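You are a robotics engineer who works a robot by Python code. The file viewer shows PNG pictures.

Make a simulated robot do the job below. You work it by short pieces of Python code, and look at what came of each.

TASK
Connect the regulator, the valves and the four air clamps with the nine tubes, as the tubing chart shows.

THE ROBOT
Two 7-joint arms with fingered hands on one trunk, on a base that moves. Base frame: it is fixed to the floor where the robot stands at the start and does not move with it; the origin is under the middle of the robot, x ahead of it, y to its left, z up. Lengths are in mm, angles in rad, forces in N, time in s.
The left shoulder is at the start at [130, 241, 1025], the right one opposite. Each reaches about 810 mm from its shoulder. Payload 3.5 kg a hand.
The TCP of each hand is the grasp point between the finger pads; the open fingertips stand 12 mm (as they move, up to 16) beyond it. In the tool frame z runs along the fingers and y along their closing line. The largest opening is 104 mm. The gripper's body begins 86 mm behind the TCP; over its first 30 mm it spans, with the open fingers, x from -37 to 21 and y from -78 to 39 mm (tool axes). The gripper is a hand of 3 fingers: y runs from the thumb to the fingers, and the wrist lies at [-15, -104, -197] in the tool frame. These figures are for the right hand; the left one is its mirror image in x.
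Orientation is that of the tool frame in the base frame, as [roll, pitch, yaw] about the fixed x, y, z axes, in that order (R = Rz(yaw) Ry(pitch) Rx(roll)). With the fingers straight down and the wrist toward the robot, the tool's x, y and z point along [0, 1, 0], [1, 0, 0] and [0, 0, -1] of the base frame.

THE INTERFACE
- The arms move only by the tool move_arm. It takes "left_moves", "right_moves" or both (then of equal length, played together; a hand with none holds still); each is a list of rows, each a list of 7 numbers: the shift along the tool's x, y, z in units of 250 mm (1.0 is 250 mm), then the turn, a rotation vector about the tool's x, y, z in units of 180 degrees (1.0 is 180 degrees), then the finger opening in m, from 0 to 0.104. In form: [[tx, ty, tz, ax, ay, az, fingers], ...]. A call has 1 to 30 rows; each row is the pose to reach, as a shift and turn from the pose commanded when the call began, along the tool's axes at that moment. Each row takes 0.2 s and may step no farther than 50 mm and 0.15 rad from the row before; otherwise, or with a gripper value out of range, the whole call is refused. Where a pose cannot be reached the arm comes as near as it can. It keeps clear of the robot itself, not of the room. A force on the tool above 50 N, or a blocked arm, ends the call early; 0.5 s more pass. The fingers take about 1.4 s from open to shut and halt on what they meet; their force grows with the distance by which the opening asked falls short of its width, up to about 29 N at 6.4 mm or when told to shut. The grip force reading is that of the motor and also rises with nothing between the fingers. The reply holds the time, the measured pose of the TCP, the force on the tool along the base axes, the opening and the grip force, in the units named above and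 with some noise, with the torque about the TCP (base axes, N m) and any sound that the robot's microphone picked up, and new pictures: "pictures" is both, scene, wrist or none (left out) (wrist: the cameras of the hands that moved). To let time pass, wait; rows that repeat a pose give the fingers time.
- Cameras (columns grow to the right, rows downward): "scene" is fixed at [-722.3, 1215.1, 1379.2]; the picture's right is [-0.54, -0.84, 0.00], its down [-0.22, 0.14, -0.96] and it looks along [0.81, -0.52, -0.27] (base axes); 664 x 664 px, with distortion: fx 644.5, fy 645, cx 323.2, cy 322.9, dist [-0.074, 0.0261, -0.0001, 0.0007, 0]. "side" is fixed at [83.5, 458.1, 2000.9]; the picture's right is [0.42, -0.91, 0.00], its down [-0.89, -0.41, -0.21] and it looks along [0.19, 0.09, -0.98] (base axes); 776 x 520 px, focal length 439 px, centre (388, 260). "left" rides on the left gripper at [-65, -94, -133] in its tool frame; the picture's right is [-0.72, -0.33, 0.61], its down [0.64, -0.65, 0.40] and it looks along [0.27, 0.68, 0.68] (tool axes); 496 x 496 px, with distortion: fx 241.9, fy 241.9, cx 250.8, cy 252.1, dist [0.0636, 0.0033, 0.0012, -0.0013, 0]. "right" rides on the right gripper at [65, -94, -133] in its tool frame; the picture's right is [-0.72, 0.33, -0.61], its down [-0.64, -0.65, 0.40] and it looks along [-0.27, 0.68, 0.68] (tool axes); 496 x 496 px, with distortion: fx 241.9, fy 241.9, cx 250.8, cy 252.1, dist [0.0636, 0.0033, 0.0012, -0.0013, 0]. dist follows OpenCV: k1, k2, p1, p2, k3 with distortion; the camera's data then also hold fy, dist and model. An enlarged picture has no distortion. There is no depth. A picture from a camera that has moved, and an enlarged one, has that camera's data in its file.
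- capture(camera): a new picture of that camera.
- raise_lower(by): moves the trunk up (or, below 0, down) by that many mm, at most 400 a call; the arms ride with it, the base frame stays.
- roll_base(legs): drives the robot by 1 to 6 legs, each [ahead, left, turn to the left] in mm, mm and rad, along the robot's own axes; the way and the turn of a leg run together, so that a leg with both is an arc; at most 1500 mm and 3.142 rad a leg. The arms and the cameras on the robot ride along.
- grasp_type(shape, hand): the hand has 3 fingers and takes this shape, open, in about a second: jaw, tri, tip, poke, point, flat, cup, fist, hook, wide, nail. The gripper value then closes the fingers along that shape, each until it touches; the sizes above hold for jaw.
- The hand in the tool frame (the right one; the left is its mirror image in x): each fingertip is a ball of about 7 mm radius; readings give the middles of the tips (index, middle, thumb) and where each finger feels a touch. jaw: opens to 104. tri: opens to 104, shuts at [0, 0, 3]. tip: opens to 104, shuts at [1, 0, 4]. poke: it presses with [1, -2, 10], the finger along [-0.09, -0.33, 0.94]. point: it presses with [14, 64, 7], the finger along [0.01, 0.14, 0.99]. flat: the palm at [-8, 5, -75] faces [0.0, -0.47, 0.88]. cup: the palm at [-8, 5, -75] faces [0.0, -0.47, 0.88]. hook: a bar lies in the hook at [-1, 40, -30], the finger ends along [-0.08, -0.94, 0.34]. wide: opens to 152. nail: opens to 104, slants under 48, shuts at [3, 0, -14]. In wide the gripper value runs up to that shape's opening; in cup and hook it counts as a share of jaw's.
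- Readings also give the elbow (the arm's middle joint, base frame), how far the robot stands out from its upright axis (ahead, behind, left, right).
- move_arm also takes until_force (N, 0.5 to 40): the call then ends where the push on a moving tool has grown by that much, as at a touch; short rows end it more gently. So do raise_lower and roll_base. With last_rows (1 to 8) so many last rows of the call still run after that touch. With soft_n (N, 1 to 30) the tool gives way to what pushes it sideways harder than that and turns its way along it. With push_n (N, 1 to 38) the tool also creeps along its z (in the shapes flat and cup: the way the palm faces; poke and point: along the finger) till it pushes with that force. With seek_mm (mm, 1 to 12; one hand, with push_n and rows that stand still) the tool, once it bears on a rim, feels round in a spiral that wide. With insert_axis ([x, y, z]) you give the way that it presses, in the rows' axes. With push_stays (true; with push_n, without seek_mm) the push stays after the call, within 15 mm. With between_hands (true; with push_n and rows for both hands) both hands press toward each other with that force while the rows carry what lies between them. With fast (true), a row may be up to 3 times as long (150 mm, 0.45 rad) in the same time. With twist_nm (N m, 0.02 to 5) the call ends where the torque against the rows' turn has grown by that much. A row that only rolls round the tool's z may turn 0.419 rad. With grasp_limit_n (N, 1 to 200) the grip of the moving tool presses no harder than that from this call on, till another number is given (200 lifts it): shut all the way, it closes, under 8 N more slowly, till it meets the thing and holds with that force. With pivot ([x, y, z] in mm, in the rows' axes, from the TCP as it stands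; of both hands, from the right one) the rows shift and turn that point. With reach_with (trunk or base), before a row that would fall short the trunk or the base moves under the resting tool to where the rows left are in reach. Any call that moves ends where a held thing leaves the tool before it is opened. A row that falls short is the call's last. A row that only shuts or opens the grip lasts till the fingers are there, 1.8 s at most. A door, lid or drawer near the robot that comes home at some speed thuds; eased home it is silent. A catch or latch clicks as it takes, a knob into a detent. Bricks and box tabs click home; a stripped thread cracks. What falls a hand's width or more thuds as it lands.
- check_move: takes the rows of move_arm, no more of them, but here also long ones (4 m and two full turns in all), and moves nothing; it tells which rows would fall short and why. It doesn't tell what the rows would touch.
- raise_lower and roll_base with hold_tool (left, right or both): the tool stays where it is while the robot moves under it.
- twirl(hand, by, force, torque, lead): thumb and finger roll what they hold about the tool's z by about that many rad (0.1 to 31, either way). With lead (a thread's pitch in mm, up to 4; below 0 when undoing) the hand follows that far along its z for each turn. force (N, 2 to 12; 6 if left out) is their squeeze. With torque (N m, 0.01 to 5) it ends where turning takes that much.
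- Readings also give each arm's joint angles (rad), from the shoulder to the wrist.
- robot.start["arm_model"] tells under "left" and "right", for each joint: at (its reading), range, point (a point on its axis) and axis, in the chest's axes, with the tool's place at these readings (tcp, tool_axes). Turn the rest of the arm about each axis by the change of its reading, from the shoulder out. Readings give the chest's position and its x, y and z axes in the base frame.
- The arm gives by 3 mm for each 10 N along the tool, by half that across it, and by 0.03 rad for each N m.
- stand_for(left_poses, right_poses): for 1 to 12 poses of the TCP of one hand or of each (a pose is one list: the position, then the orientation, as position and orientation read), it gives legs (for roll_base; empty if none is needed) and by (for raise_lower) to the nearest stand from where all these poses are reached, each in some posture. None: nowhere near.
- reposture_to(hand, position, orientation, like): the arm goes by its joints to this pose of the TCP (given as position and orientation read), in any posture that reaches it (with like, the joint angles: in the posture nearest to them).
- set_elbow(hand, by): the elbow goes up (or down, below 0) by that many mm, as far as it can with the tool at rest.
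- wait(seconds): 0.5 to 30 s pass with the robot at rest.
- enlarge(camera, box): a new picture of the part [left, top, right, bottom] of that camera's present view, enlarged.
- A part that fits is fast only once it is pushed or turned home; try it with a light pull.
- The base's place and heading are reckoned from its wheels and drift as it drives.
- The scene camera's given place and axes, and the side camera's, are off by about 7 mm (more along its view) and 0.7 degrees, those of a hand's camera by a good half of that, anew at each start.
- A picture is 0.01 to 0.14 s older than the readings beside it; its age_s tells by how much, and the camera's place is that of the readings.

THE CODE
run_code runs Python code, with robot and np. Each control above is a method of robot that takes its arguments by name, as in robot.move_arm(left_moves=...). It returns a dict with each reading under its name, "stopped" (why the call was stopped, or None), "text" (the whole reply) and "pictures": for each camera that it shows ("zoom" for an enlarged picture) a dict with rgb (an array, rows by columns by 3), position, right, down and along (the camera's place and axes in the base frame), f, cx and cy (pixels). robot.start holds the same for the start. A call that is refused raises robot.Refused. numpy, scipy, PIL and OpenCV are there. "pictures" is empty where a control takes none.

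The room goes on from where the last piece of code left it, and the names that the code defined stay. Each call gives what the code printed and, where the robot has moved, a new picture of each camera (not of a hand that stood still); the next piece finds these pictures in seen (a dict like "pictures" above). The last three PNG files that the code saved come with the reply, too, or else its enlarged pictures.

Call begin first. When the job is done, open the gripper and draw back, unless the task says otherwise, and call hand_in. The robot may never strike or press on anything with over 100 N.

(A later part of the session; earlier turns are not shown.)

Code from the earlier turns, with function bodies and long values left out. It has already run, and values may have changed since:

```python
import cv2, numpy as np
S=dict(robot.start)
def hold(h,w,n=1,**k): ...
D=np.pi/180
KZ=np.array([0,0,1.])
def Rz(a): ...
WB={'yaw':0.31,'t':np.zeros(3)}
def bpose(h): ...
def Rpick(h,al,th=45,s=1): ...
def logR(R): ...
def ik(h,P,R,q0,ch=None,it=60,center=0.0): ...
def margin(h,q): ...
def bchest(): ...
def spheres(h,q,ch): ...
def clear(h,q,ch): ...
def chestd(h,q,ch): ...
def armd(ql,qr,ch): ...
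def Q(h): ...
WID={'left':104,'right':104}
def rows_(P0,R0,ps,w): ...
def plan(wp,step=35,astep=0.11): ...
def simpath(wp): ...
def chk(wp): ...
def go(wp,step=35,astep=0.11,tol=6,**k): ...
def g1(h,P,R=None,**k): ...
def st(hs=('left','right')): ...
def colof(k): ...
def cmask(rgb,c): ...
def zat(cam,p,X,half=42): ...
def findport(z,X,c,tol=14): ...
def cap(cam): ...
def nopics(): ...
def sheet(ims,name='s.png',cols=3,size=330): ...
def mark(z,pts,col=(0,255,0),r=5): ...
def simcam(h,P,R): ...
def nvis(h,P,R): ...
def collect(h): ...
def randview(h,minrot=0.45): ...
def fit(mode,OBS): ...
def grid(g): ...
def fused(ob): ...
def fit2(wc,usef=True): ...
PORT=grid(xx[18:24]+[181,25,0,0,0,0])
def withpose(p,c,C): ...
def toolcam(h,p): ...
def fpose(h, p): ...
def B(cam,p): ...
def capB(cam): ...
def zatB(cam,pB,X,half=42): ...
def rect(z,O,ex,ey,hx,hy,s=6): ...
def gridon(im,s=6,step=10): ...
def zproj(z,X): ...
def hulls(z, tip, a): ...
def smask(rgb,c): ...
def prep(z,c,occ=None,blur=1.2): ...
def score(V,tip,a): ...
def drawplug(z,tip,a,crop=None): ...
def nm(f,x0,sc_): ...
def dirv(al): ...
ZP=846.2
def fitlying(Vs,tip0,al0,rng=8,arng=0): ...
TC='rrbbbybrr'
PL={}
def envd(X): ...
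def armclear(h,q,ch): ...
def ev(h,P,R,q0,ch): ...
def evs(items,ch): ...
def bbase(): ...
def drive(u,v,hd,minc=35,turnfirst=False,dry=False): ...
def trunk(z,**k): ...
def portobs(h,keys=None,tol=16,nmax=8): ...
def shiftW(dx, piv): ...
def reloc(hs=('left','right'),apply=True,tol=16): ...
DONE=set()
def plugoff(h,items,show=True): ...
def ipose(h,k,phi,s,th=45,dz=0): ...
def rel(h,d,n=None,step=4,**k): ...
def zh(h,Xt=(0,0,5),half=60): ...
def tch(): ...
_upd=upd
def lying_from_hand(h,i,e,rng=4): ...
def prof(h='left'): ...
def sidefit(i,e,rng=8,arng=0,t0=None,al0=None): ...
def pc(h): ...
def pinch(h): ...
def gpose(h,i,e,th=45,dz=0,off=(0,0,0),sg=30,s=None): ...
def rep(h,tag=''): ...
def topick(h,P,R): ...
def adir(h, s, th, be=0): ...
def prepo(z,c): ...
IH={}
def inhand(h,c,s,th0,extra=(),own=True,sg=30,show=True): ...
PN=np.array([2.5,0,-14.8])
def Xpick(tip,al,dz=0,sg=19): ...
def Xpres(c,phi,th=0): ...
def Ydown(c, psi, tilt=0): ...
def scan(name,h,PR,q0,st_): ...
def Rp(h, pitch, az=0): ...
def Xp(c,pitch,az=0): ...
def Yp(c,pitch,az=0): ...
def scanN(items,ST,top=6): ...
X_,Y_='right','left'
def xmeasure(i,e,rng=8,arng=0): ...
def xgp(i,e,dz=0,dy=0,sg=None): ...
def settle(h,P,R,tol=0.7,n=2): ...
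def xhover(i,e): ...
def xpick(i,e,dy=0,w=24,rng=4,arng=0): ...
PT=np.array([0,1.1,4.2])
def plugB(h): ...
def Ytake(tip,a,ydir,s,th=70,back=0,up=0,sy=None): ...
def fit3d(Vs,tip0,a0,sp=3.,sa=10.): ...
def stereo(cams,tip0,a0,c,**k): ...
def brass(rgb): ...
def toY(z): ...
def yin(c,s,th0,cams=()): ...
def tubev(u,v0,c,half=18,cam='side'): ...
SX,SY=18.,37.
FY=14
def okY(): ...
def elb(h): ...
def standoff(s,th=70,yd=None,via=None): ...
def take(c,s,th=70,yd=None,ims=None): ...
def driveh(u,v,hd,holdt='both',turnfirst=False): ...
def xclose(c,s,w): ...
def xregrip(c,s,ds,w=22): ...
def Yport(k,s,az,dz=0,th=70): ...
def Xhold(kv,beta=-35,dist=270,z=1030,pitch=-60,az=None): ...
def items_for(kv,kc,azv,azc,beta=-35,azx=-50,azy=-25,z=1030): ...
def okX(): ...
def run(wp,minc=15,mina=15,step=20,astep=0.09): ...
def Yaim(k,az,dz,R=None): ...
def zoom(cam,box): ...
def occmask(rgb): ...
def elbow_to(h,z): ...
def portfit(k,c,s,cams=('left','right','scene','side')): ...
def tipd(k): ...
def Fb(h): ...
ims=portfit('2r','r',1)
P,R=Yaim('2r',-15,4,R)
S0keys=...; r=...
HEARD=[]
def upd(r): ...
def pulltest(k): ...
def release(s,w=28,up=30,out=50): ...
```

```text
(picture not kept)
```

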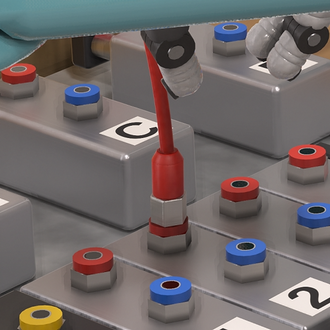

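```python
WID[Y_]=32
run({Y_:[Yp([375,670,1120],20,-15),Yp([520,650,1160],15,-15)]},step=30)
driveh(75,530,0); reloc(); rep(X_); ims=inhand(X_,'r',-1,0,sg=SX); print(plugB(X_))
def standoff(s,th=70,yd=None,via=None,lift=45):
    tip,a=plugB(X_); yd=-bpose(X_)[1][:,1] if yd is None else yd; P,R=Ytake(tip,a,yd,s,th,back=70,up=22); WID[Y_]=32
    return run({Y_:(via or [])+[(P+[0,0,lift],R),(P,R)]},step=25,astep=0.11)
ydF=dirv(-20-90)
if standoff(-1,yd=ydF):
    tip,a,im=stereo([X_,Y_],*plugB(X_),'r'); sheet(ims+im); st()
```

```text
sim left marg 0.43 clear 143 chest 69 err 0.0 [ 1.87  0.03 -1.27  0.87  2.08 -1.51 -1.35]
  arms 248 rows 9
base [ 77.1 535.2   0.3] None
reloc {'left': 8, 'right': 8} [-0.9  -4.43  0.34] yaw mrad -6.0 res med 0.63 max 0.98
 t 421.6 pinch [660.2 492.7 998. ] F [0.4, -1.1, 0.2] w 7.5 g 29.3 [3.8, 10.5, -13.6]  [2.5, -12.0, -14.8] T [[0.7, 5.1, -11.3], None, [3.6, -7.8, -15.0]]
 inhand right s 17.9 out 4.2 y -0.3 th -2.9 be -1.7 score [396]
(array([663.38, 487.47, 980.7 ]), array([ 0.32, -0.44, -0.84]))
  sim left marg 0.37 clear 94 chest 73 err 0.0 [ 1.68  0.07 -1.2   0.55  2.16 -1.59 -1.57]
  arms 96 rows 7
 stereo shift [-0.3 -1.2  1.3] turn 2.1 a [ 0.34 -0.4  -0.85] score [388, 226]
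left [ 647.8  528.5 1086.5] F [0.2, 0.7, 0.3] w 30.4 g 0.0 q [ 1.71  0.08 -1.3   0.54  2.26 -1.57 -1.59] m0.44 c94
right [652.5 501.6 988.8] F [-0.2, 0.0, -0.2] w 7.5 g 28.9 q [ 1.33  0.31 -1.17  0.73  2.29 -1.19 -0.24] m0.58 c31
at 424 s; pictures: scene, right, left, side, blank.png, s.png
```

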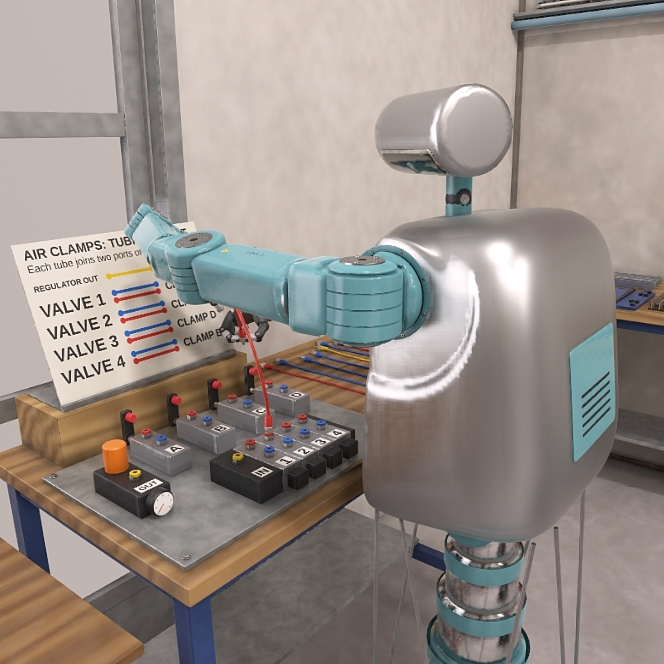

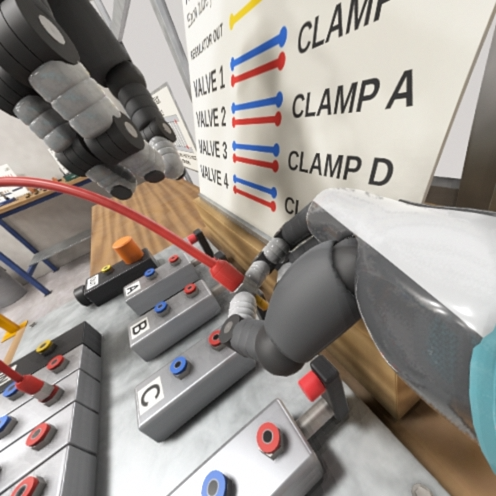

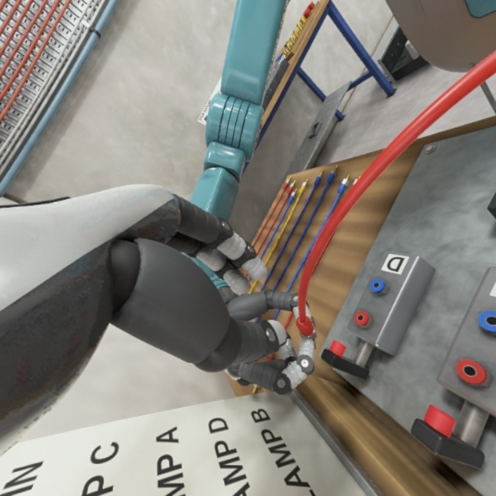

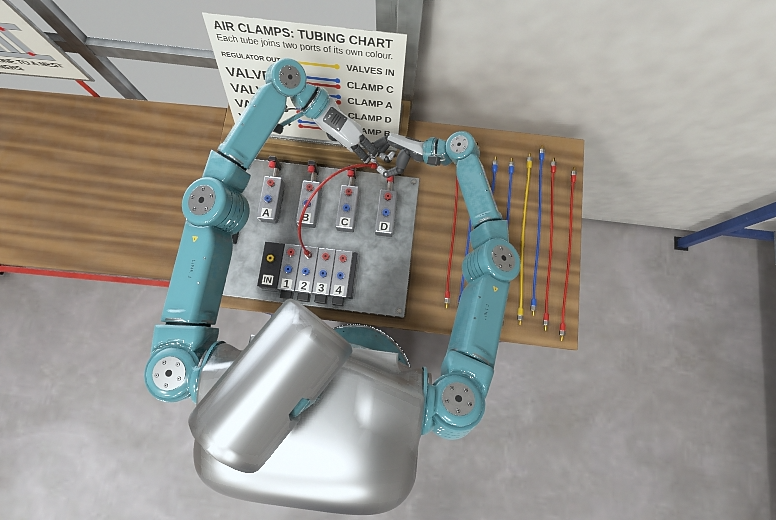

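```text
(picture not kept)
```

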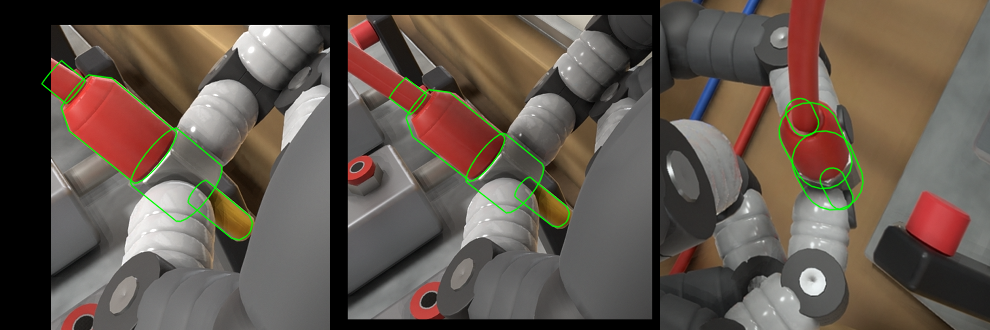

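```python
def settle(h,P,R,tol=1.6,n=1):
    for k in range(n):
        P1,R1=bpose(h)
        if np.linalg.norm(P1-P)<tol and np.linalg.norm(logR(R1.T@R))<0.015: break
        g1(h,P,R,step=10)
def take(c,s,th=70,yd=None,ims=None,out=((15,6),(22,30),(22,60))):
    yd=-bpose(X_)[1][:,1] if yd is None else yd; ims=[] if ims is None else ims
    tip,a,im=stereo([X_,Y_],*plugB(X_),c); ims+=im
    if np.linalg.norm(tip-22*a-(plugB(X_)[0]-22*plugB(X_)[1]))>6: print('fit far off'); return False,ims
    P1,R=Ytake(tip,a,yd,s,th,back=22,up=3); P,R=Ytake(tip,a,yd,s,th)
    if not g1(Y_,P1,R,step=12): return False,ims
    r=rel(Y_,P-bpose(Y_)[0],step=4,until_force=2.5); print(' approach',r['stopped'] and 'touch',(P-bpose(Y_)[0]).round(1),S.get(Y_+'_touch'))
    if np.linalg.norm(P-bpose(Y_)[0])>5: ims.append(zh(Y_,PT,50)['rgb']); return False,ims
    settle(Y_,P,R,tol=2.2)
    WID[Y_]=0; hold(Y_,0,2,grasp_limit_n=8); hold(Y_,0,2,grasp_limit_n=FY-2); rep(Y_,'shut')
    if not okY(): ims.append(zh(Y_,PT,50)['rgb']); return False,ims
    PY,RY=bpose(Y_); IH[Y_]=(RY.T@(tip-PY),RY.T@a,None)
    WID[X_]=26; hold(X_,26,2); PX,RX=bpose(X_)
    go({X_:[(PX+a*da-RX[:,2]*dz,RX) for da,dz in out]},step=10); hold(Y_,0,2,grasp_limit_n=FY); rep(Y_,'off')
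    return okY(),ims
ok,ims=take('r',-1,80,yd=ydF,out=((8,8),(10,35),(5,70))); print(ok)
if ok: ims+=yin('r',-1,80,[X_])
sheet(ims,cols=4,size=260)
```

```text
stereo shift [-0.4 -1.3  1.3] turn 2.1 a [ 0.34 -0.41 -0.85] score [385, 227]
 approach None [ 1.1 -0.7  2.2] None
shut t 430.2 pinch [ 650.2  500.4 1012.8] F [-0.1, -1.6, -0.3] w 5.6 g 11.9 [-8.5, 7.3, 3.8] [8.9, 9.5, 4.6] [-0.2, -11.9, 2.0] T [[-5.1, 5.2, 4.3], [4.8, 6.3, 7.0], [-0.3, -5.3, 1.8]]
SHORT right 32.7807441095782 0.0035589994265439132 s the arm can: row 5 (row 5: the arm is stretched; short by 7.0 mm and 0.0 rad)
right joints allow a turn about the tool's z of: [1.222, 0.0]
trunk travel left (down, up): [-301.0, 453.0]
robot x, y, heading: [-89.4, 532.8, 0.309]
stands out: [688.0, 240.0, 357.0, 332.0]
chest position: [-45.6, 543.2, 1206.4]
chest axes: [[0.9455, 0.2998, -0.1268], [-0.3022, 0.9532, 0.0], [0.1209, 0.0383, 0.9919]]
off t 433.7 pinch [ 650.4  500.6 1012.8] F [0.9, 0.2, -0.1] w 5.1 g 14.0 [-8.7, 6.9, 3.7] [7.7, 8.8, 4.4] [-0.2, -11.9, 2.0] T [[-4.3, 3.8, 3.0], [5.1, 6.4, 5.3], [-0.3, -5.8, 3.2]]
True
 inhand left s 34.7 out -1.0 y 0.6 th 75.4 be 1.6 score [21, 123]
at 434 s; pictures: scene, right, left, side, blank.png, s.png
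```

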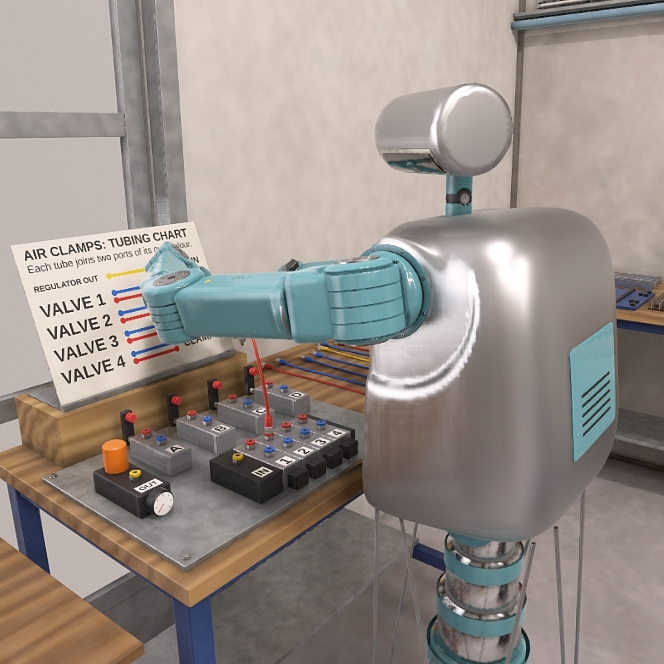

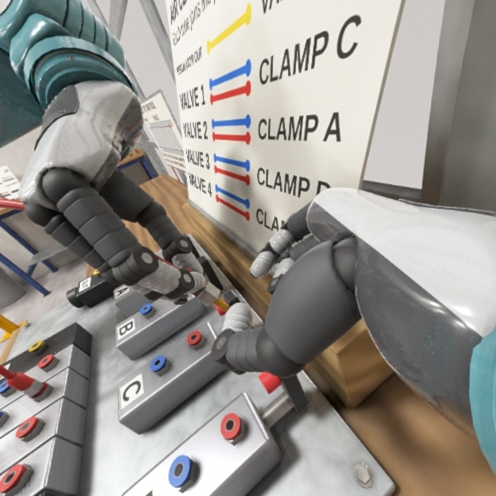

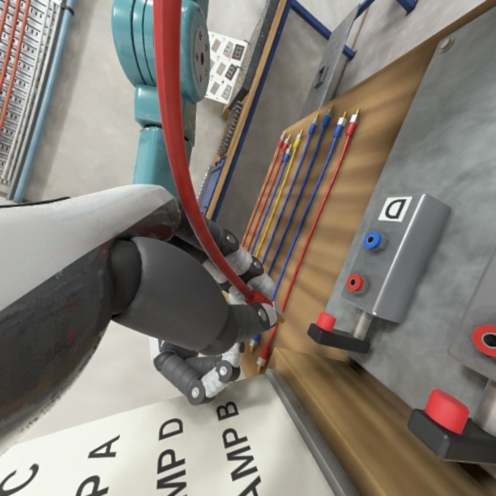

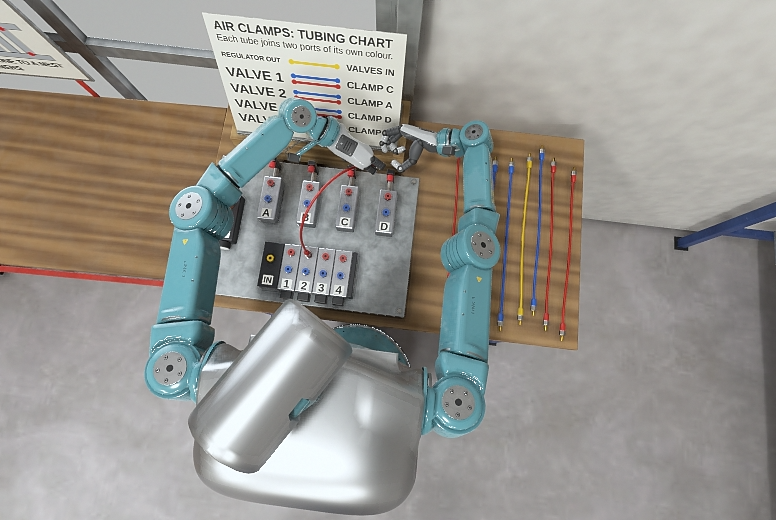

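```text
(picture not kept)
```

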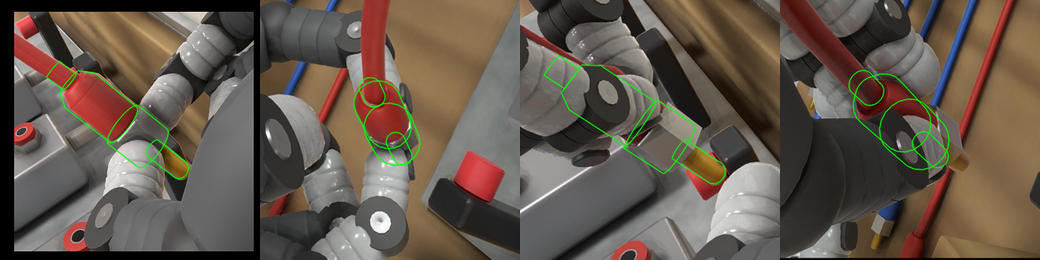

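```python
def Xview(k,d=(10,-170,100),pitch=-55,az=-60): return Xp(PORT[k]+d,pitch,az)
IH[Y_]=(PT+36*adir(Y_,-1,85),adir(Y_,-1,85),None)
if run({Y_:[Yp([640,580,1015],10,-5),Yp([640,690,1010],0,10),Yaim('Ar',20,30)]}):
    run({X_:[Xview('Ar')]}); elbow_to(Y_,1170); ims=portfit('Ar','r',-1); rep(Y_); sheet(ims)
```

```text
sim left marg 0.70 clear 69 chest 109 err 0.0 [ 1.48  0.88 -1.35  1.36  1.95 -1.19 -0.83]
  arms 63 rows 11
  sim right marg 0.62 clear 25 chest 106 err 0.0 [ 1.3   0.31 -1.28  1.23  1.89 -0.69  0.33]
  arms 125 rows 5
 elbow left [ 354.  983. 1189.]
 portfit Ar tip-port [ 4.7  6.7 32. ] tilt [3.1 4.3] s 36.7 [-0.6 -0.6] [('left', True), ('scene', True), ('side', True)] [130, 246, 112]
 t 439.4 pinch [620.8 779.2 970.6] F [0.4, 0.5, 0.4] w 5.2 g 13.7 [-8.7, 6.9, 3.7] [9.3, 8.3, 4.1] [-0.2, -11.9, 2.0] T [[-5.0, 2.9, 2.6], [6.3, 5.1, 5.1], [0.3, -5.4, 3.4]]
at 439 s; pictures: scene, right, left, side, blank.png, s.png
```

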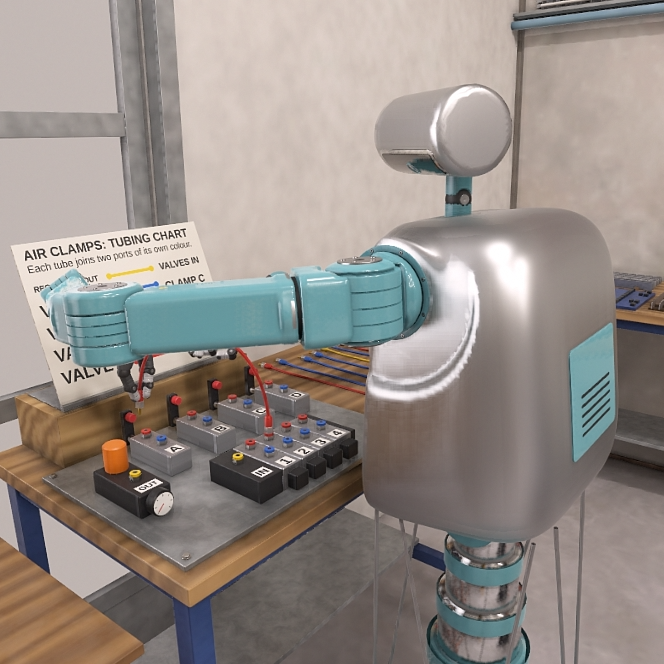

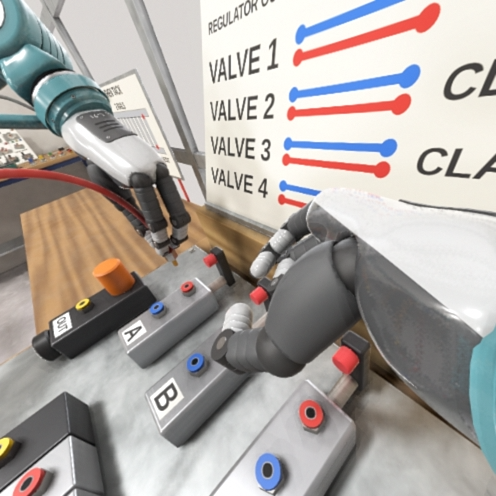

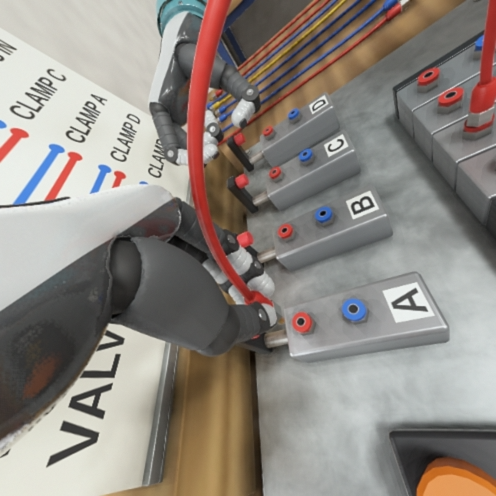

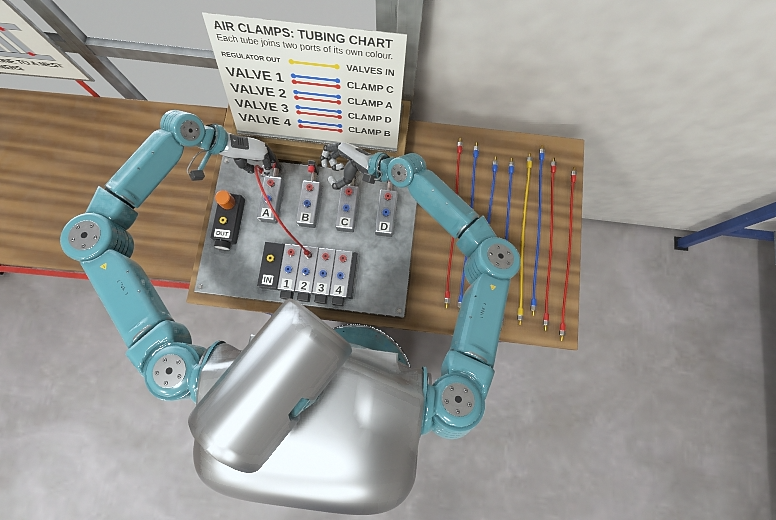

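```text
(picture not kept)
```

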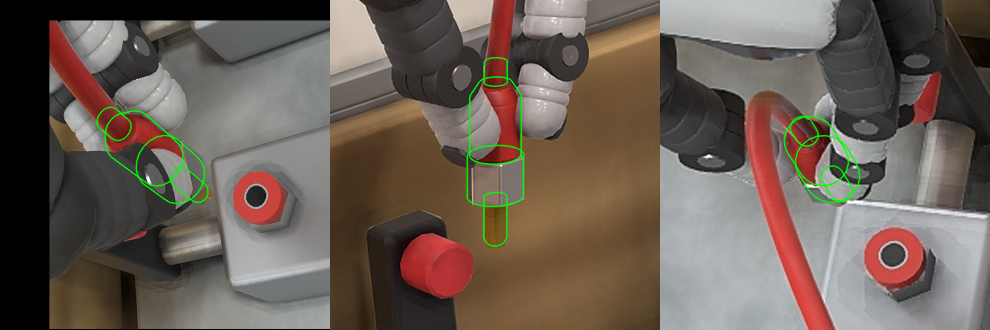

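```python
def align(k,c,s,az,cams=('left','right','scene','side')):
    P,R=Yaim(k,az,14); g1(Y_,P,R,step=8); ims=portfit(k,c,s,cams)
    for it in range(2):
        d=tipd(k); tl=np.hypot(*plugB(Y_)[1][:2])/D
        if np.hypot(*d[:2])<0.9 and tl<3.5: break
        if tl>=3.5: g1(Y_,*Yaim(k,az,13),step=8)
        else: rel(Y_,[-d[0],-d[1],13-d[2]],step=3)
        ims=portfit(k,c,s,cams)
    return ims
def push(k):
    d=tipd(k); n0=len(HEARD)
    rel(Y_,[-d[0],-d[1],4-d[2]],step=4)
    r=rel(Y_,[0,0,-10],step=1.5,until_force=4); d=tipd(k); print(' entry',r['stopped'] and 'touch',d.round(1),Fb(Y_).round(1))
    if d[2]>-2.2 or not okY(): print(' NOT IN'); return False
    log=[]
    for i in range(14):
        F=Fb(Y_); rel(Y_,[np.clip(F[0]*0.25,-.7,.7) if abs(F[0])>1.5 else 0,np.clip(F[1]*0.25,-.7,.7) if abs(F[1])>1.5 else 0,-2],n=1); F=Fb(Y_); log.append('%.0f/%.0f'%(tipd(k)[2],F[2]))
        if (len(HEARD)>n0 and F[2]>11.5) or F[2]>19 or not okY(): break
    print(' push depth/N',*log,F.round(1)); return len(HEARD)>n0
ims=align('Ar','r',-1,20); sheet(ims,cols=4,size=260)
if np.hypot(*tipd('Ar')[:2])<1.5 and push('Ar'):
    ok=pulltest('Ar'); print(ok)
    if ok: DONE.add('Ar')
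rep(Y_); sheet(ims+[zatB('scene',capB('scene'),PORT['Ar']+[0,0,15],24)['rgb']],cols=5,size=210)
```

```text
portfit Ar tip-port [ 0.8 -1.7 12.5] tilt [ 1.6 -0.9] s 35.1 [-0.8 -2. ] [('left', True), ('scene', True), ('side', False)] [126, 241, 96]
 portfit Ar tip-port [-0.  -0.4 13.6] tilt [ 2.5 -1.8] s 36.0 [-0.3 -1. ] [('left', False), ('scene', True), ('side', False)] [119, 238, 95]
 entry touch [ 1.3 -0.7 -3.4] [ 0.7 -0.2  0.5]
  HEARD snap
 push depth/N -4/3 -7/4 -9/5 -10/6 -10/8 -10/10 -12/11 -15/9 -15/12 -16/13 [ 0.1 -0.  13.4]
 pull -4.3 N, tip depth -15.1
True
 t 452.6 pinch [616.4 775.6 922.8] F [1.7, -0.8, -3.5] w 5.3 g 13.5 [-8.1, 5.7, 2.4] [9.1, 8.8, 3.9] [1.0, -10.8, 2.4] T [[-3.8, 4.2, 3.6], [7.8, 6.0, 5.5], [1.5, -5.3, 2.2]]
at 453 s; pictures: scene, left, side, blank.png, s.png
```

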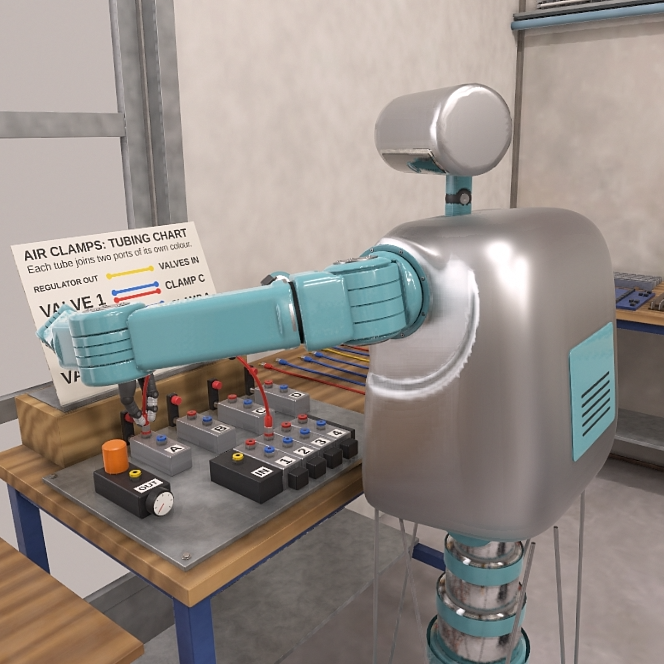

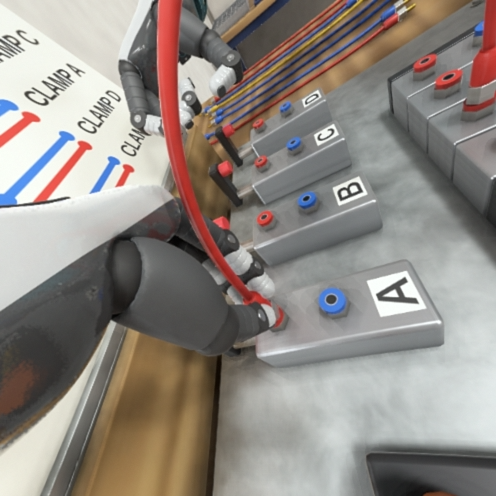

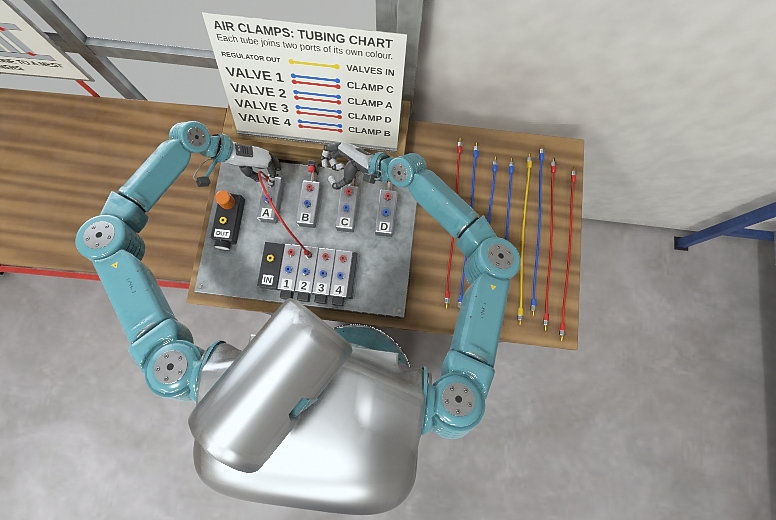

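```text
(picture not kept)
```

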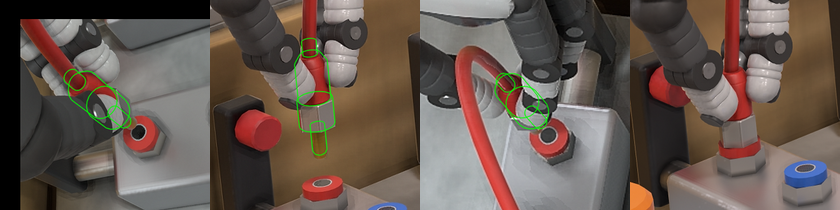

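```python
def release(s,w=28,up=30,out=50,e=None):
    WID[Y_]=w; hold(Y_,w,2); P,R=bpose(Y_)
    if e is None: e=-s*R[:,0]; e[2]=0; e/=np.linalg.norm(e)
    return go({Y_:[(P+[0,0,14]+e*6,R),(P+[0,0,up]+e*30,R),(P+[0,0,up+35]+e*out,R)]},step=10,until_force=5)
ARCH=[('2r','Ar')]
def archpts():
    t=np.linspace(0,np.pi,15); out=[]
    for a,b in ARCH: out.append(PORT[a]+np.outer((1-np.cos(t))/2,PORT[b]-PORT[a])+np.outer(33+140*np.sin(t),KZ))
    return np.vstack(out)
def archd(h,q,ch):
    X,r=spheres(h,q,ch); d=np.linalg.norm(X[:,None]-archpts()[None],axis=2).min(1)-r-3; return d[:7].min(),d[7:].min()
def simpath(wp):
    n,ps=plan(wp); ch=bchest(); q={h:Q(h) for h in('left','right')}; res={h:[9,999,999,0,999,999] for h in wp}; ad=999
    for i in range(n):
        for h in wp:
            q[h],e=ik(h,*ps[h][i],q[h],ch,it=15,center=0.05); o=res[h]; a1,a2=archd(h,q[h],ch)
            res[h]=[min(o[0],margin(h,q[h])),min(o[1],clear(h,q[h],ch)),min(o[2],chestd(h,q[h],ch)),max(o[3],e),min(o[4],a1),min(o[5],a2)]
        ad=min(ad,armd(q['left'],q['right'],ch))
    print('  sim',*[h[0]+' m%.2f c%.0f ch%.0f e%.0f arch %.0f/%.0f;'%tuple(res[h]) for h in wp],'arms %.0f'%ad); return res,ad
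def drive(u,v,hd,minc=30,turnfirst=False,dry=False):
    u0,v0,h0=bbase(); c,C=bchest(); rl=(Rz(-h0*D)@(c-[u0,v0,0]),Rz(-h0*D)@C); hm=hd if turnfirst else h0
    ks=[(u0,v0,h0),(u0,v0,hd) if turnfirst else (u,v,h0),(u,v,hd)]; cm=am=999
    for a,b in zip(ks,ks[1:]):
        for t in np.linspace(0,1,14):
            x=np.array(a)+(np.array(b)-a)*t; ch=(np.r_[x[:2],0]+Rz(x[2]*D)@rl[0],Rz(x[2]*D)@rl[1])
            for h in('left','right'): cm=min(cm,clear(h,Q(h),ch)); am=min(am,*archd(h,Q(h),ch))
    d=Rz(-hm*D)@[u-u0,v-v0,0]; legs=[]
    if np.hypot(*d[:2])>3: legs.append([float(d[0]),float(d[1]),0])
    if abs(hd-h0)>0.5: legs.insert(0 if turnfirst else len(legs),[0,0,float((hd-h0)*D)])
    if cm<minc or am<0 or dry: print('NO DRIVE clear %.0f arch %.0f'%(cm,am)); return False
    r=upd(robot.roll_base(legs=legs)); print(' drive c%.0f a%.0f base'%(cm,am),np.round(bbase(),1),r['stopped']); return not r['stopped']
def need(x):
    if not x: raise RuntimeError('step failed')
def retreat():
    c=pinch(Y_); need(run({Y_:[Yp([c[0],c[1],1150],-5,5)],X_:[Xp([560,min(pinch(X_)[1],bbase()[1]-120),1140],-10,-20)]},step=30))
    need(run({Y_:[Yp([540,bbase()[1]+170,1170],-5,-10)],X_:[Xp([480,bbase()[1]-230,1130],0,0)]},step=35)); elbow_to(Y_,1230)
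rel(Y_,[0,0,-1.5],n=1); need(release(-1)); retreat(); st()
```

```text
sim l m0.15 c65 ch117 e0 arch 173/67; r m0.64 c74 ch116 e0 arch 259/158; arms 156
  sim l m0.27 c157 ch139 e0 arch 241/120; r m0.55 c226 ch166 e0 arch 431/276; arms 309
 elbow left [ 376.  949. 1276.]
left [ 541.7  703.2 1174.9] F [0.5, 0.3, -0.2] w 28.2 g 0.0 q [ 1.95  0.73 -1.43  1.41  2.29 -1.6  -0.89] m0.41 c247
right [ 482.5  306.9 1113.9] F [0.0, -0.7, 0.5] w 27.5 g 0.0 q [ 1.63  1.1  -1.14  1.91  2.09 -1.44 -0.7 ] m0.57 c257
at 463 s; pictures: scene, right, left, side
```

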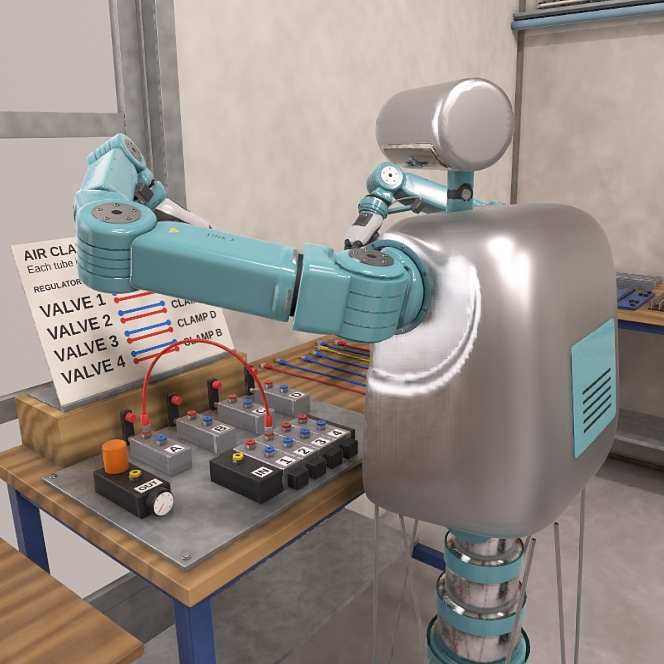

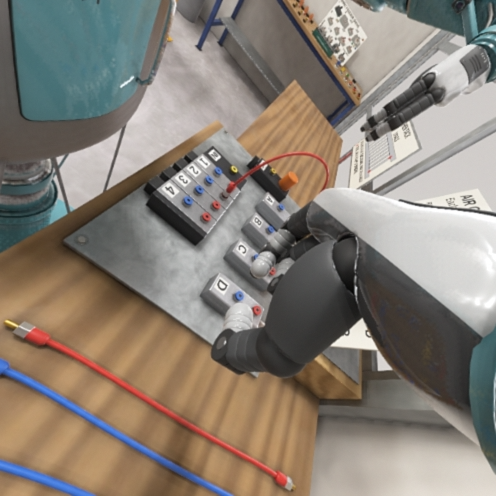

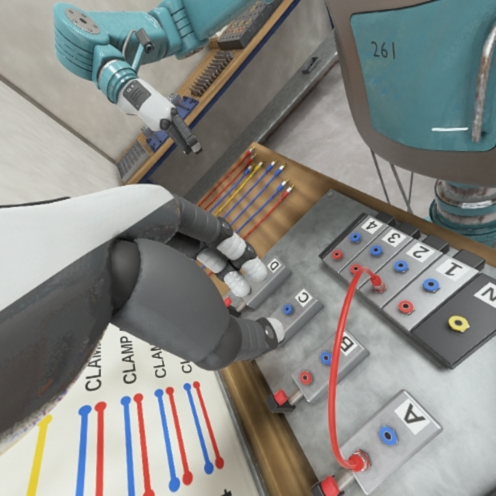

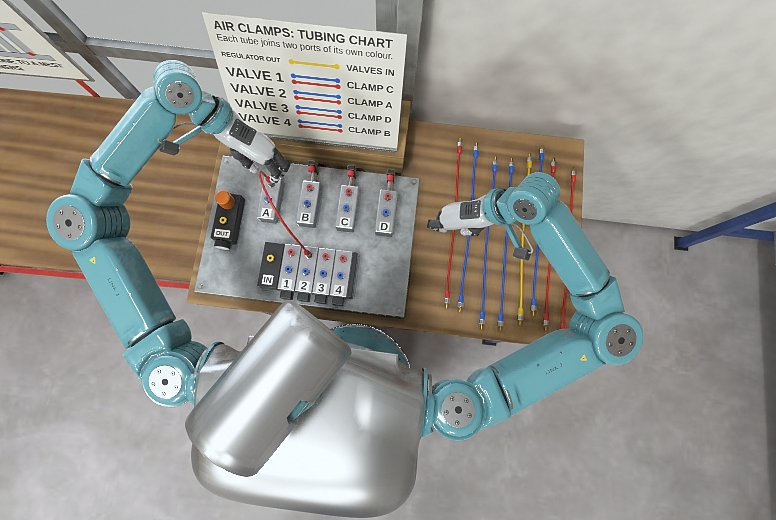

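```python
def sweep(i,e,dv,w=22):
    upd(robot.grasp_type(shape='tip',hand=X_)); WID[X_]=w; hold(X_,w,2,grasp_limit_n=6)
    P,R=xhover(i,e); need(run({X_:[(P+[0,0,50],R),(P+[0,0,15],R)]},minc=5,step=30)); t,a,s,im=xmeasure(i,e,8); need(s>220); PL[i,e]=(t,a)
    R=Rpick(X_,a,0,1 if e=='n' else -1); P=t-28*dirv(a)+[0,0,3]-R@pc(X_)
    go({X_:[(P+[0,0,25],R),(P+[0,0,6],R)]},step=15); r=rel(X_,[0,0,-10],step=1.5,until_force=2); need(pinch(X_)[2]<852)
    rel(X_,[0,0,1.0],n=1); sg=np.sign(dv); r=rel(X_,[0,dv+sg*4,0],step=4,until_force=6); rel(X_,[0,-3.5*sg,0],n=1); rel(X_,[0,0,70],step=12)
    PL[i,e]=(t+[0,dv,0],a); upd(robot.grasp_type(shape='nail',hand=X_)); WID[X_]=22; hold(X_,22,2)
def xpick(i,e,dy=0,w=22,rng=8,arng=0,sg=None):
    WID[X_]=w; P,R=xhover(i,e); need(run({X_:[(P+[0,0,25],R),(P,R)]},minc=5,step=30))
    t,a,s,im=xmeasure(i,e,rng,arng); ims=[im]
    if s<220: print('no plug'); return False,ims
    PL[i,e]=(t,a); P,R=xgp(i,e,6,dy,sg); go({X_:[(P+[0,0,16],R),(P,R)]},step=15); settle(X_,P,R)
    r=rel(X_,[0,0,-10],step=1.5,until_force=2); print(' touch',pinch(X_).round(1),S.get(X_+'_touch'))
    if pinch(X_)[2]>850: ims.append(zh(X_,PN,90)['rgb']); print('too high'); return False,ims
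    s_=1 if e=='n' else -1; ok,im=xclose(TC[i],s_,w)
    if ok and not 16.6<IH[X_][2][0]<21.5: print(' regrip'); ok,im=xregrip(TC[i],s_,18.5-IH[X_][2][0],w)
    return ok and okX(),ims+im
def xclose(c,s,w):
    hold(X_,w,2,push_n=3); WID[X_]=0; hold(X_,0,2,push_n=3,grasp_limit_n=5); z=pinch(X_)[2]
    rel(X_,[0,0,4],step=4)
    for f in(12,20,29): hold(X_,0,2,grasp_limit_n=f)
    t=S[X_+'_fingertips']; print(' shut at z %.1f gap %.1f'%(z,t[0][1]-t[2][1]),S.get(X_+'_touch')); ims=inhand(X_,c,s,0,sg=SX)
    return t[0][1]-t[2][1]>19.5,ims
def present(i,du=35,dv=0):
    c=pinch(X_); az=PL[i,'n'][1]-180
    g1(X_,*Xp(c+[3,0,40],8,az),step=12); g1(X_,*Xp([c[0]+du,c[1]+dv,965],42,az),step=15,astep=0.08); need(okX())
    return inhand(X_,TC[i],1,-8,sg=SX)
need(drive(0,400,-20)); reloc()
sweep(1,'n',25)
ok,ims=xpick(1,'n',sg=19)
if ok: ims+=present(1); print(plugB(X_))
sheet(ims,size=220)
```

```text
drive c247 a119 base [ -2.8 391.9 -19.9] None
reloc {'left': 1, 'right': 8} [ 2.32 -1.32 -0.02] yaw mrad -6.5 res med 0.20 max 1.23
  sim r m0.58 c68 ch106 e0 arch 436/321; arms 162
 plug [349.1 271.6 846.2] 182.9 score 418 moved [ 1.2 -4.2]
  sim r m0.65 c53 ch96 e0 arch 410/298; arms 151
 plug [351.4 301.7 846.2] 171.8 score 414 moved [2.3 5.1]
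 touch [369.4 299.7 848.4] [[5.2, 14.0, -7.2], None, None]
 shut at z 847.4 gap 23.6 [[2.7, 5.9, -13.0], None, [3.4, -7.0, -14.4]]
 inhand right s 18.0 out 3.1 y -0.1 th -0.2 be -0.5 score [214]
 inhand right s 18.3 out 2.9 y -0.1 th -9.6 be -2.6 score [206]
(array([392.35, 300.81, 952.43]), array([-0.84,  0.07, -0.54]))
at 495 s; pictures: scene, right, left, side, blank.png, s.png
```

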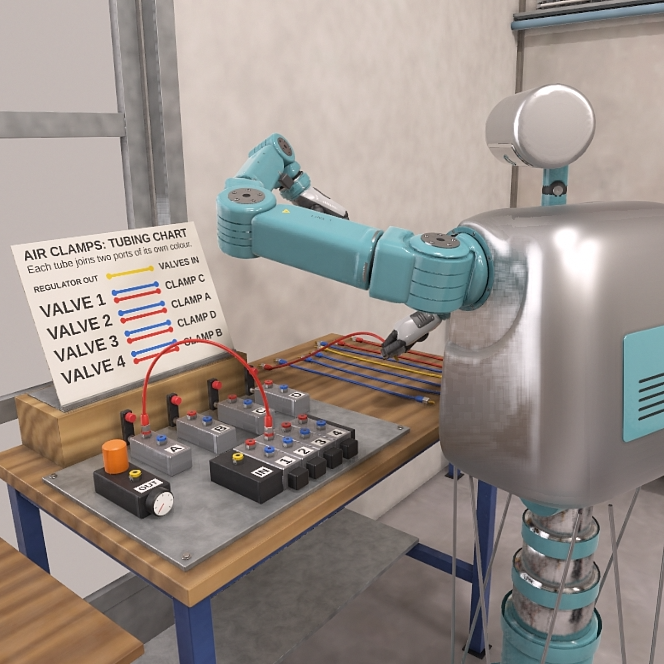

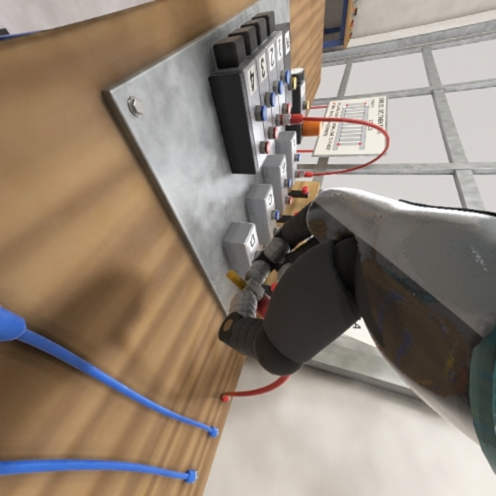

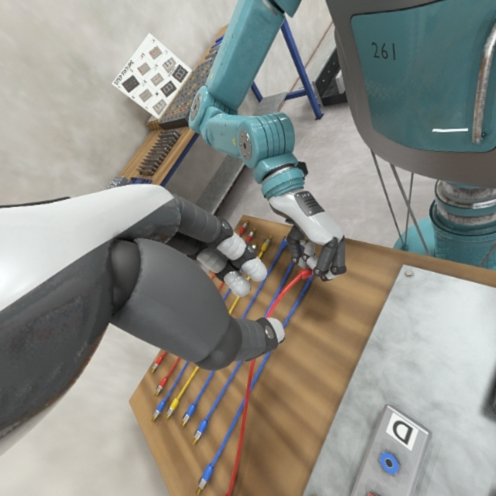

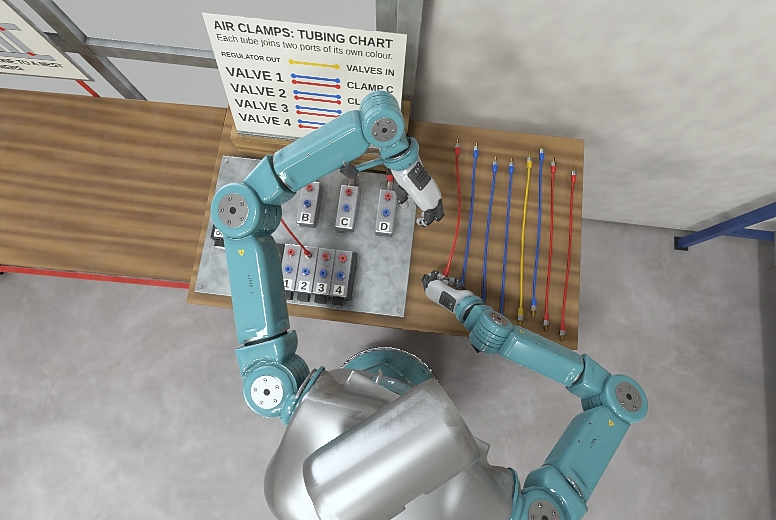

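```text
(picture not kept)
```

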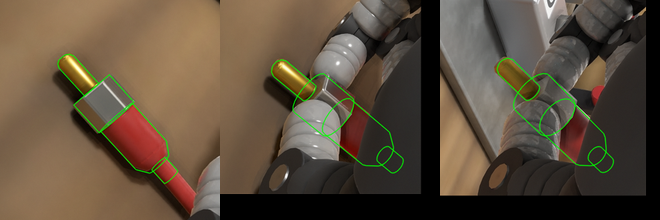

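```python
def hand1(i):
    need(standoff(1)); ok,ims=take(TC[i],1,70,out=((15,6),(22,30),(22,45)))
    return ok,ims
def drag(i,dv=150,u=368,z=1082):
    v0=pinch(Y_)[1]; PX,RX=bpose(X_)
    need(run({X_:[(PX+[-10,-90,20],RX),Xp([470,v0-190,1000],10)]},step=30,mina=5))
    PY,RY=bpose(Y_); az=np.arctan2(RY[0,1],-RY[1,1])/D; R2=Rz((-np.clip(dv*0.14,-20,22)-az)*D)@RY
    need(run({Y_:[([u+15,v0+dv*0.3,1050],RY),([u,v0+dv,z],R2)]},step=15)); need(okY())
    vf=PL[i,'f'][0][1]
    return sidefit(i,'f',28,15,[690,vf+dv*0.12,ZP],-dv*0.15)
ok,ims=hand1(1)
if ok:
    ims.append(drag(1)); v0=PL[1,'f'][0][1]
    need(driveh(50,v0+115,-3)); reloc(); ok,im=xpick(1,'f',sg=19.5); ims+=im
print(ok); sheet(ims,cols=5,size=200)
```

```text
sim l m0.43 c159 ch131 e0 arch 76/282; arms 87
 stereo shift [-2.4 -1.9  1.6] turn 7.0 a [-0.77  0.14 -0.62] score [185, 282]
 approach None [0.3 1.8 0.6] [[-11.3, 24.4, 12.4], None, None]
shut t 503.4 pinch [419.4 294.9 973.6] F [-0.6, 0.0, 0.3] w 5.5 g 9.0 [-8.5, 8.2, 4.4] [9.8, 9.5, 4.0] [0.6, -12.3, 3.2] T [[-5.2, 4.9, 5.0], [4.6, 5.2, 3.9], [-0.1, -6.8, 3.2]]
off t 506.8 pinch [419.5 294.9 973.6] F [0.9, -1.3, 0.8] w 6.7 g 11.4 [-8.8, 7.7, 3.3] [9.4, 8.5, 3.6] [1.1, -11.1, 2.1] T [[-5.8, 5.3, 3.9], [6.0, 6.0, 2.6], [-0.4, -6.2, 3.9]]
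  sim r m0.10 c154 ch76 e0 arch 480/339; arms 47
  sim l m0.50 c173 ch148 e0 arch 78/207; arms 111
side 1 f [671.29 293.96 846.2 ] -27.9 361
base [ 49.6 412.6  -3.6] None
reloc {'left': 0, 'right': 6} [-1.11  2.88 -0.  ] yaw mrad -0.6 res med 0.06 max 0.29
  sim r m0.52 c53 ch89 e0 arch 456/408; arms 203
 plug [671.1 293.8 846.2] -29.4 score 413 moved [-0.1 -0.2]
 touch [654.5 300.9 847.7] [[5.5, 13.7, -7.8], None, None]
 shut at z 847.9 gap 23.8 [[3.1, 6.7, -13.2], None, [2.8, -8.1, -14.4]]
 inhand right s 17.2 out 3.6 y 0.3 th -1.7 be -0.4 score [358]
True
at 529 s; pictures: scene, right, left, side, blank.png, s.png
```

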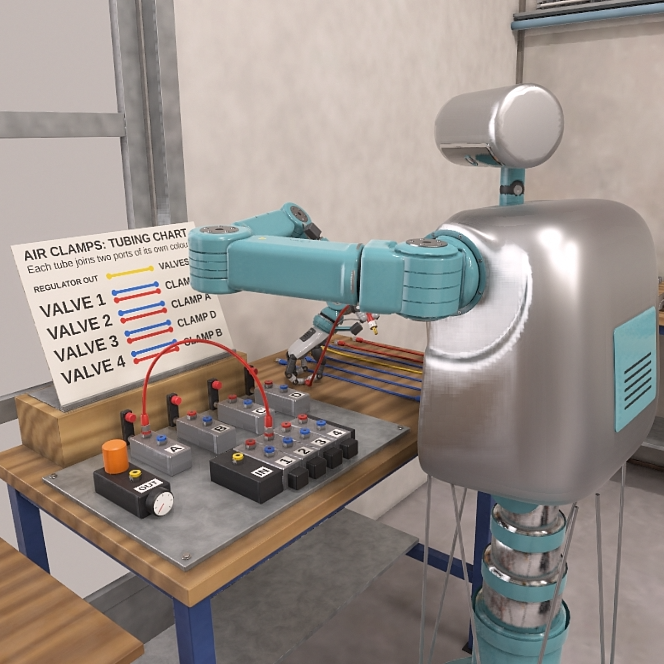

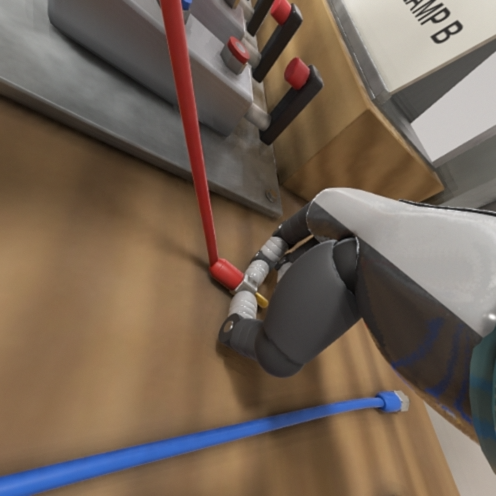

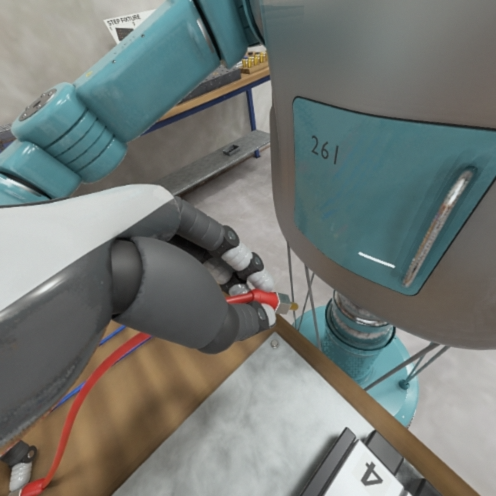

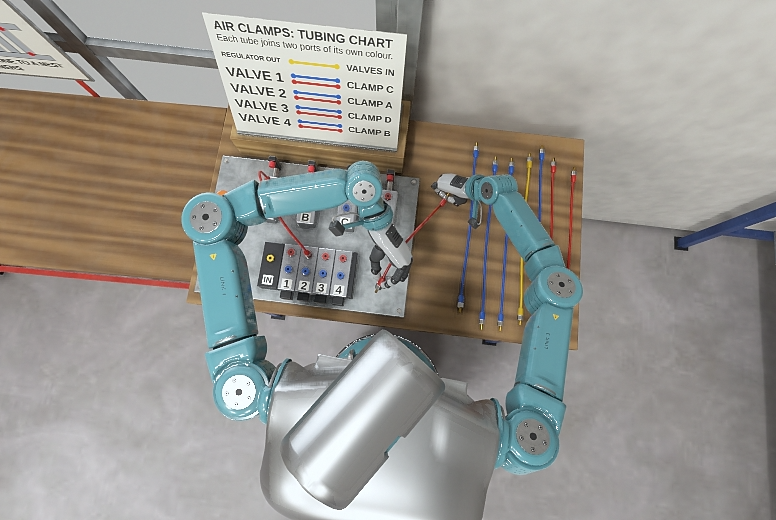

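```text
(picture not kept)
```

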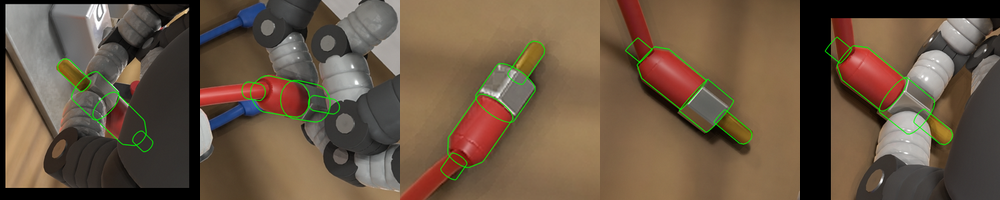

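```python
def Xhold(kv,beta=-35,dist=235,z=1080,pitch=-50,az=-50):
    c=PORT[kv]+dist*dirv(beta); c[2]=z; return Xp(c,pitch,az)
def carry(kv,u=10,dvb=126,zY=1135,zX=1115,beta=-35):
    vb=bbase()[1]; c=pinch(X_); g1(X_,bpose(X_)[0]+[-8,4,40],step=10); uy=PORT[kv][0]
    cy=np.array([max(uy,425),vb+dvb,zY]); cx=cy+235*dirv(beta); cx[2]=zX; y0=pinch(Y_)
    need(run({X_:[Xp([625,(c[1]+cx[1])/2,985],-25,-35),Xp(cx,-45,-48)],Y_:[Yp((y0+cy)/2,-15,-18),Yp(cy,15,-12)]})); need(okX() and okY())
    need(driveh(u,vb,20,turnfirst=True)); elbow_to(Y_,1230)
    if abs(PORT[kv][1]-dvb-bbase()[1])>12: need(drive(u,PORT[kv][1]-dvb,20))
    reloc(); need(okX() and okY())
def tovalve(kv,c,az=-12,dz=30,**k):
    ims=yin(c,1,74); P,R=Yaim(kv,az,dz); need(abs(IH[Y_][2][3]-75)<16)
    need(run({Y_:[(P+[0,0,1135-P[2]],R)],X_:[Xhold(kv,**dict(k,z=1115))]},step=20)); elbow_to(Y_,1230)
    need(run({Y_:[(P,R)],X_:[Xhold(kv,**k)]},step=15)); elbow_to(Y_,1190); rep(Y_)
    return portfit(kv,c,1)
carry('4r'); ims=tovalve('4r','r'); sheet(ims,cols=4,size=250)
```

```text
sim r m0.59 c75 ch95 e0 arch 431/313; l m0.32 c210 ch140 e0 arch 133/151; arms 198
base [ 12.4 412.6  19.3] None
 elbow left [ 233.  842. 1258.]
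 drive c115 a141 base [  9.9 432.5  19.7] None
reloc {'left': 8, 'right': 8} [-1.58  3.26  0.05] yaw mrad 8.6 res med 0.23 max 0.35
Traceback (most recent call last):
  File "code74", line 16, in <module>
    carry('4r'); ims=tovalve('4r','r'); sheet(ims,cols=4,size=250)
    ~~~~~^^^^^^
  File "code74", line 10, in carry
    reloc(); need(okX() and okY())
             ~~~~^^^^^^^^^^^^^^^^^
  File "code71", line 34, in need
    if not x: raise RuntimeError('step failed')
              ^^^^^^^^^^^^^^^^^^^^^^^^^^^^^^^^^
RuntimeError: step failed
at 541 s; pictures: scene, right, left, side, blank.png
```

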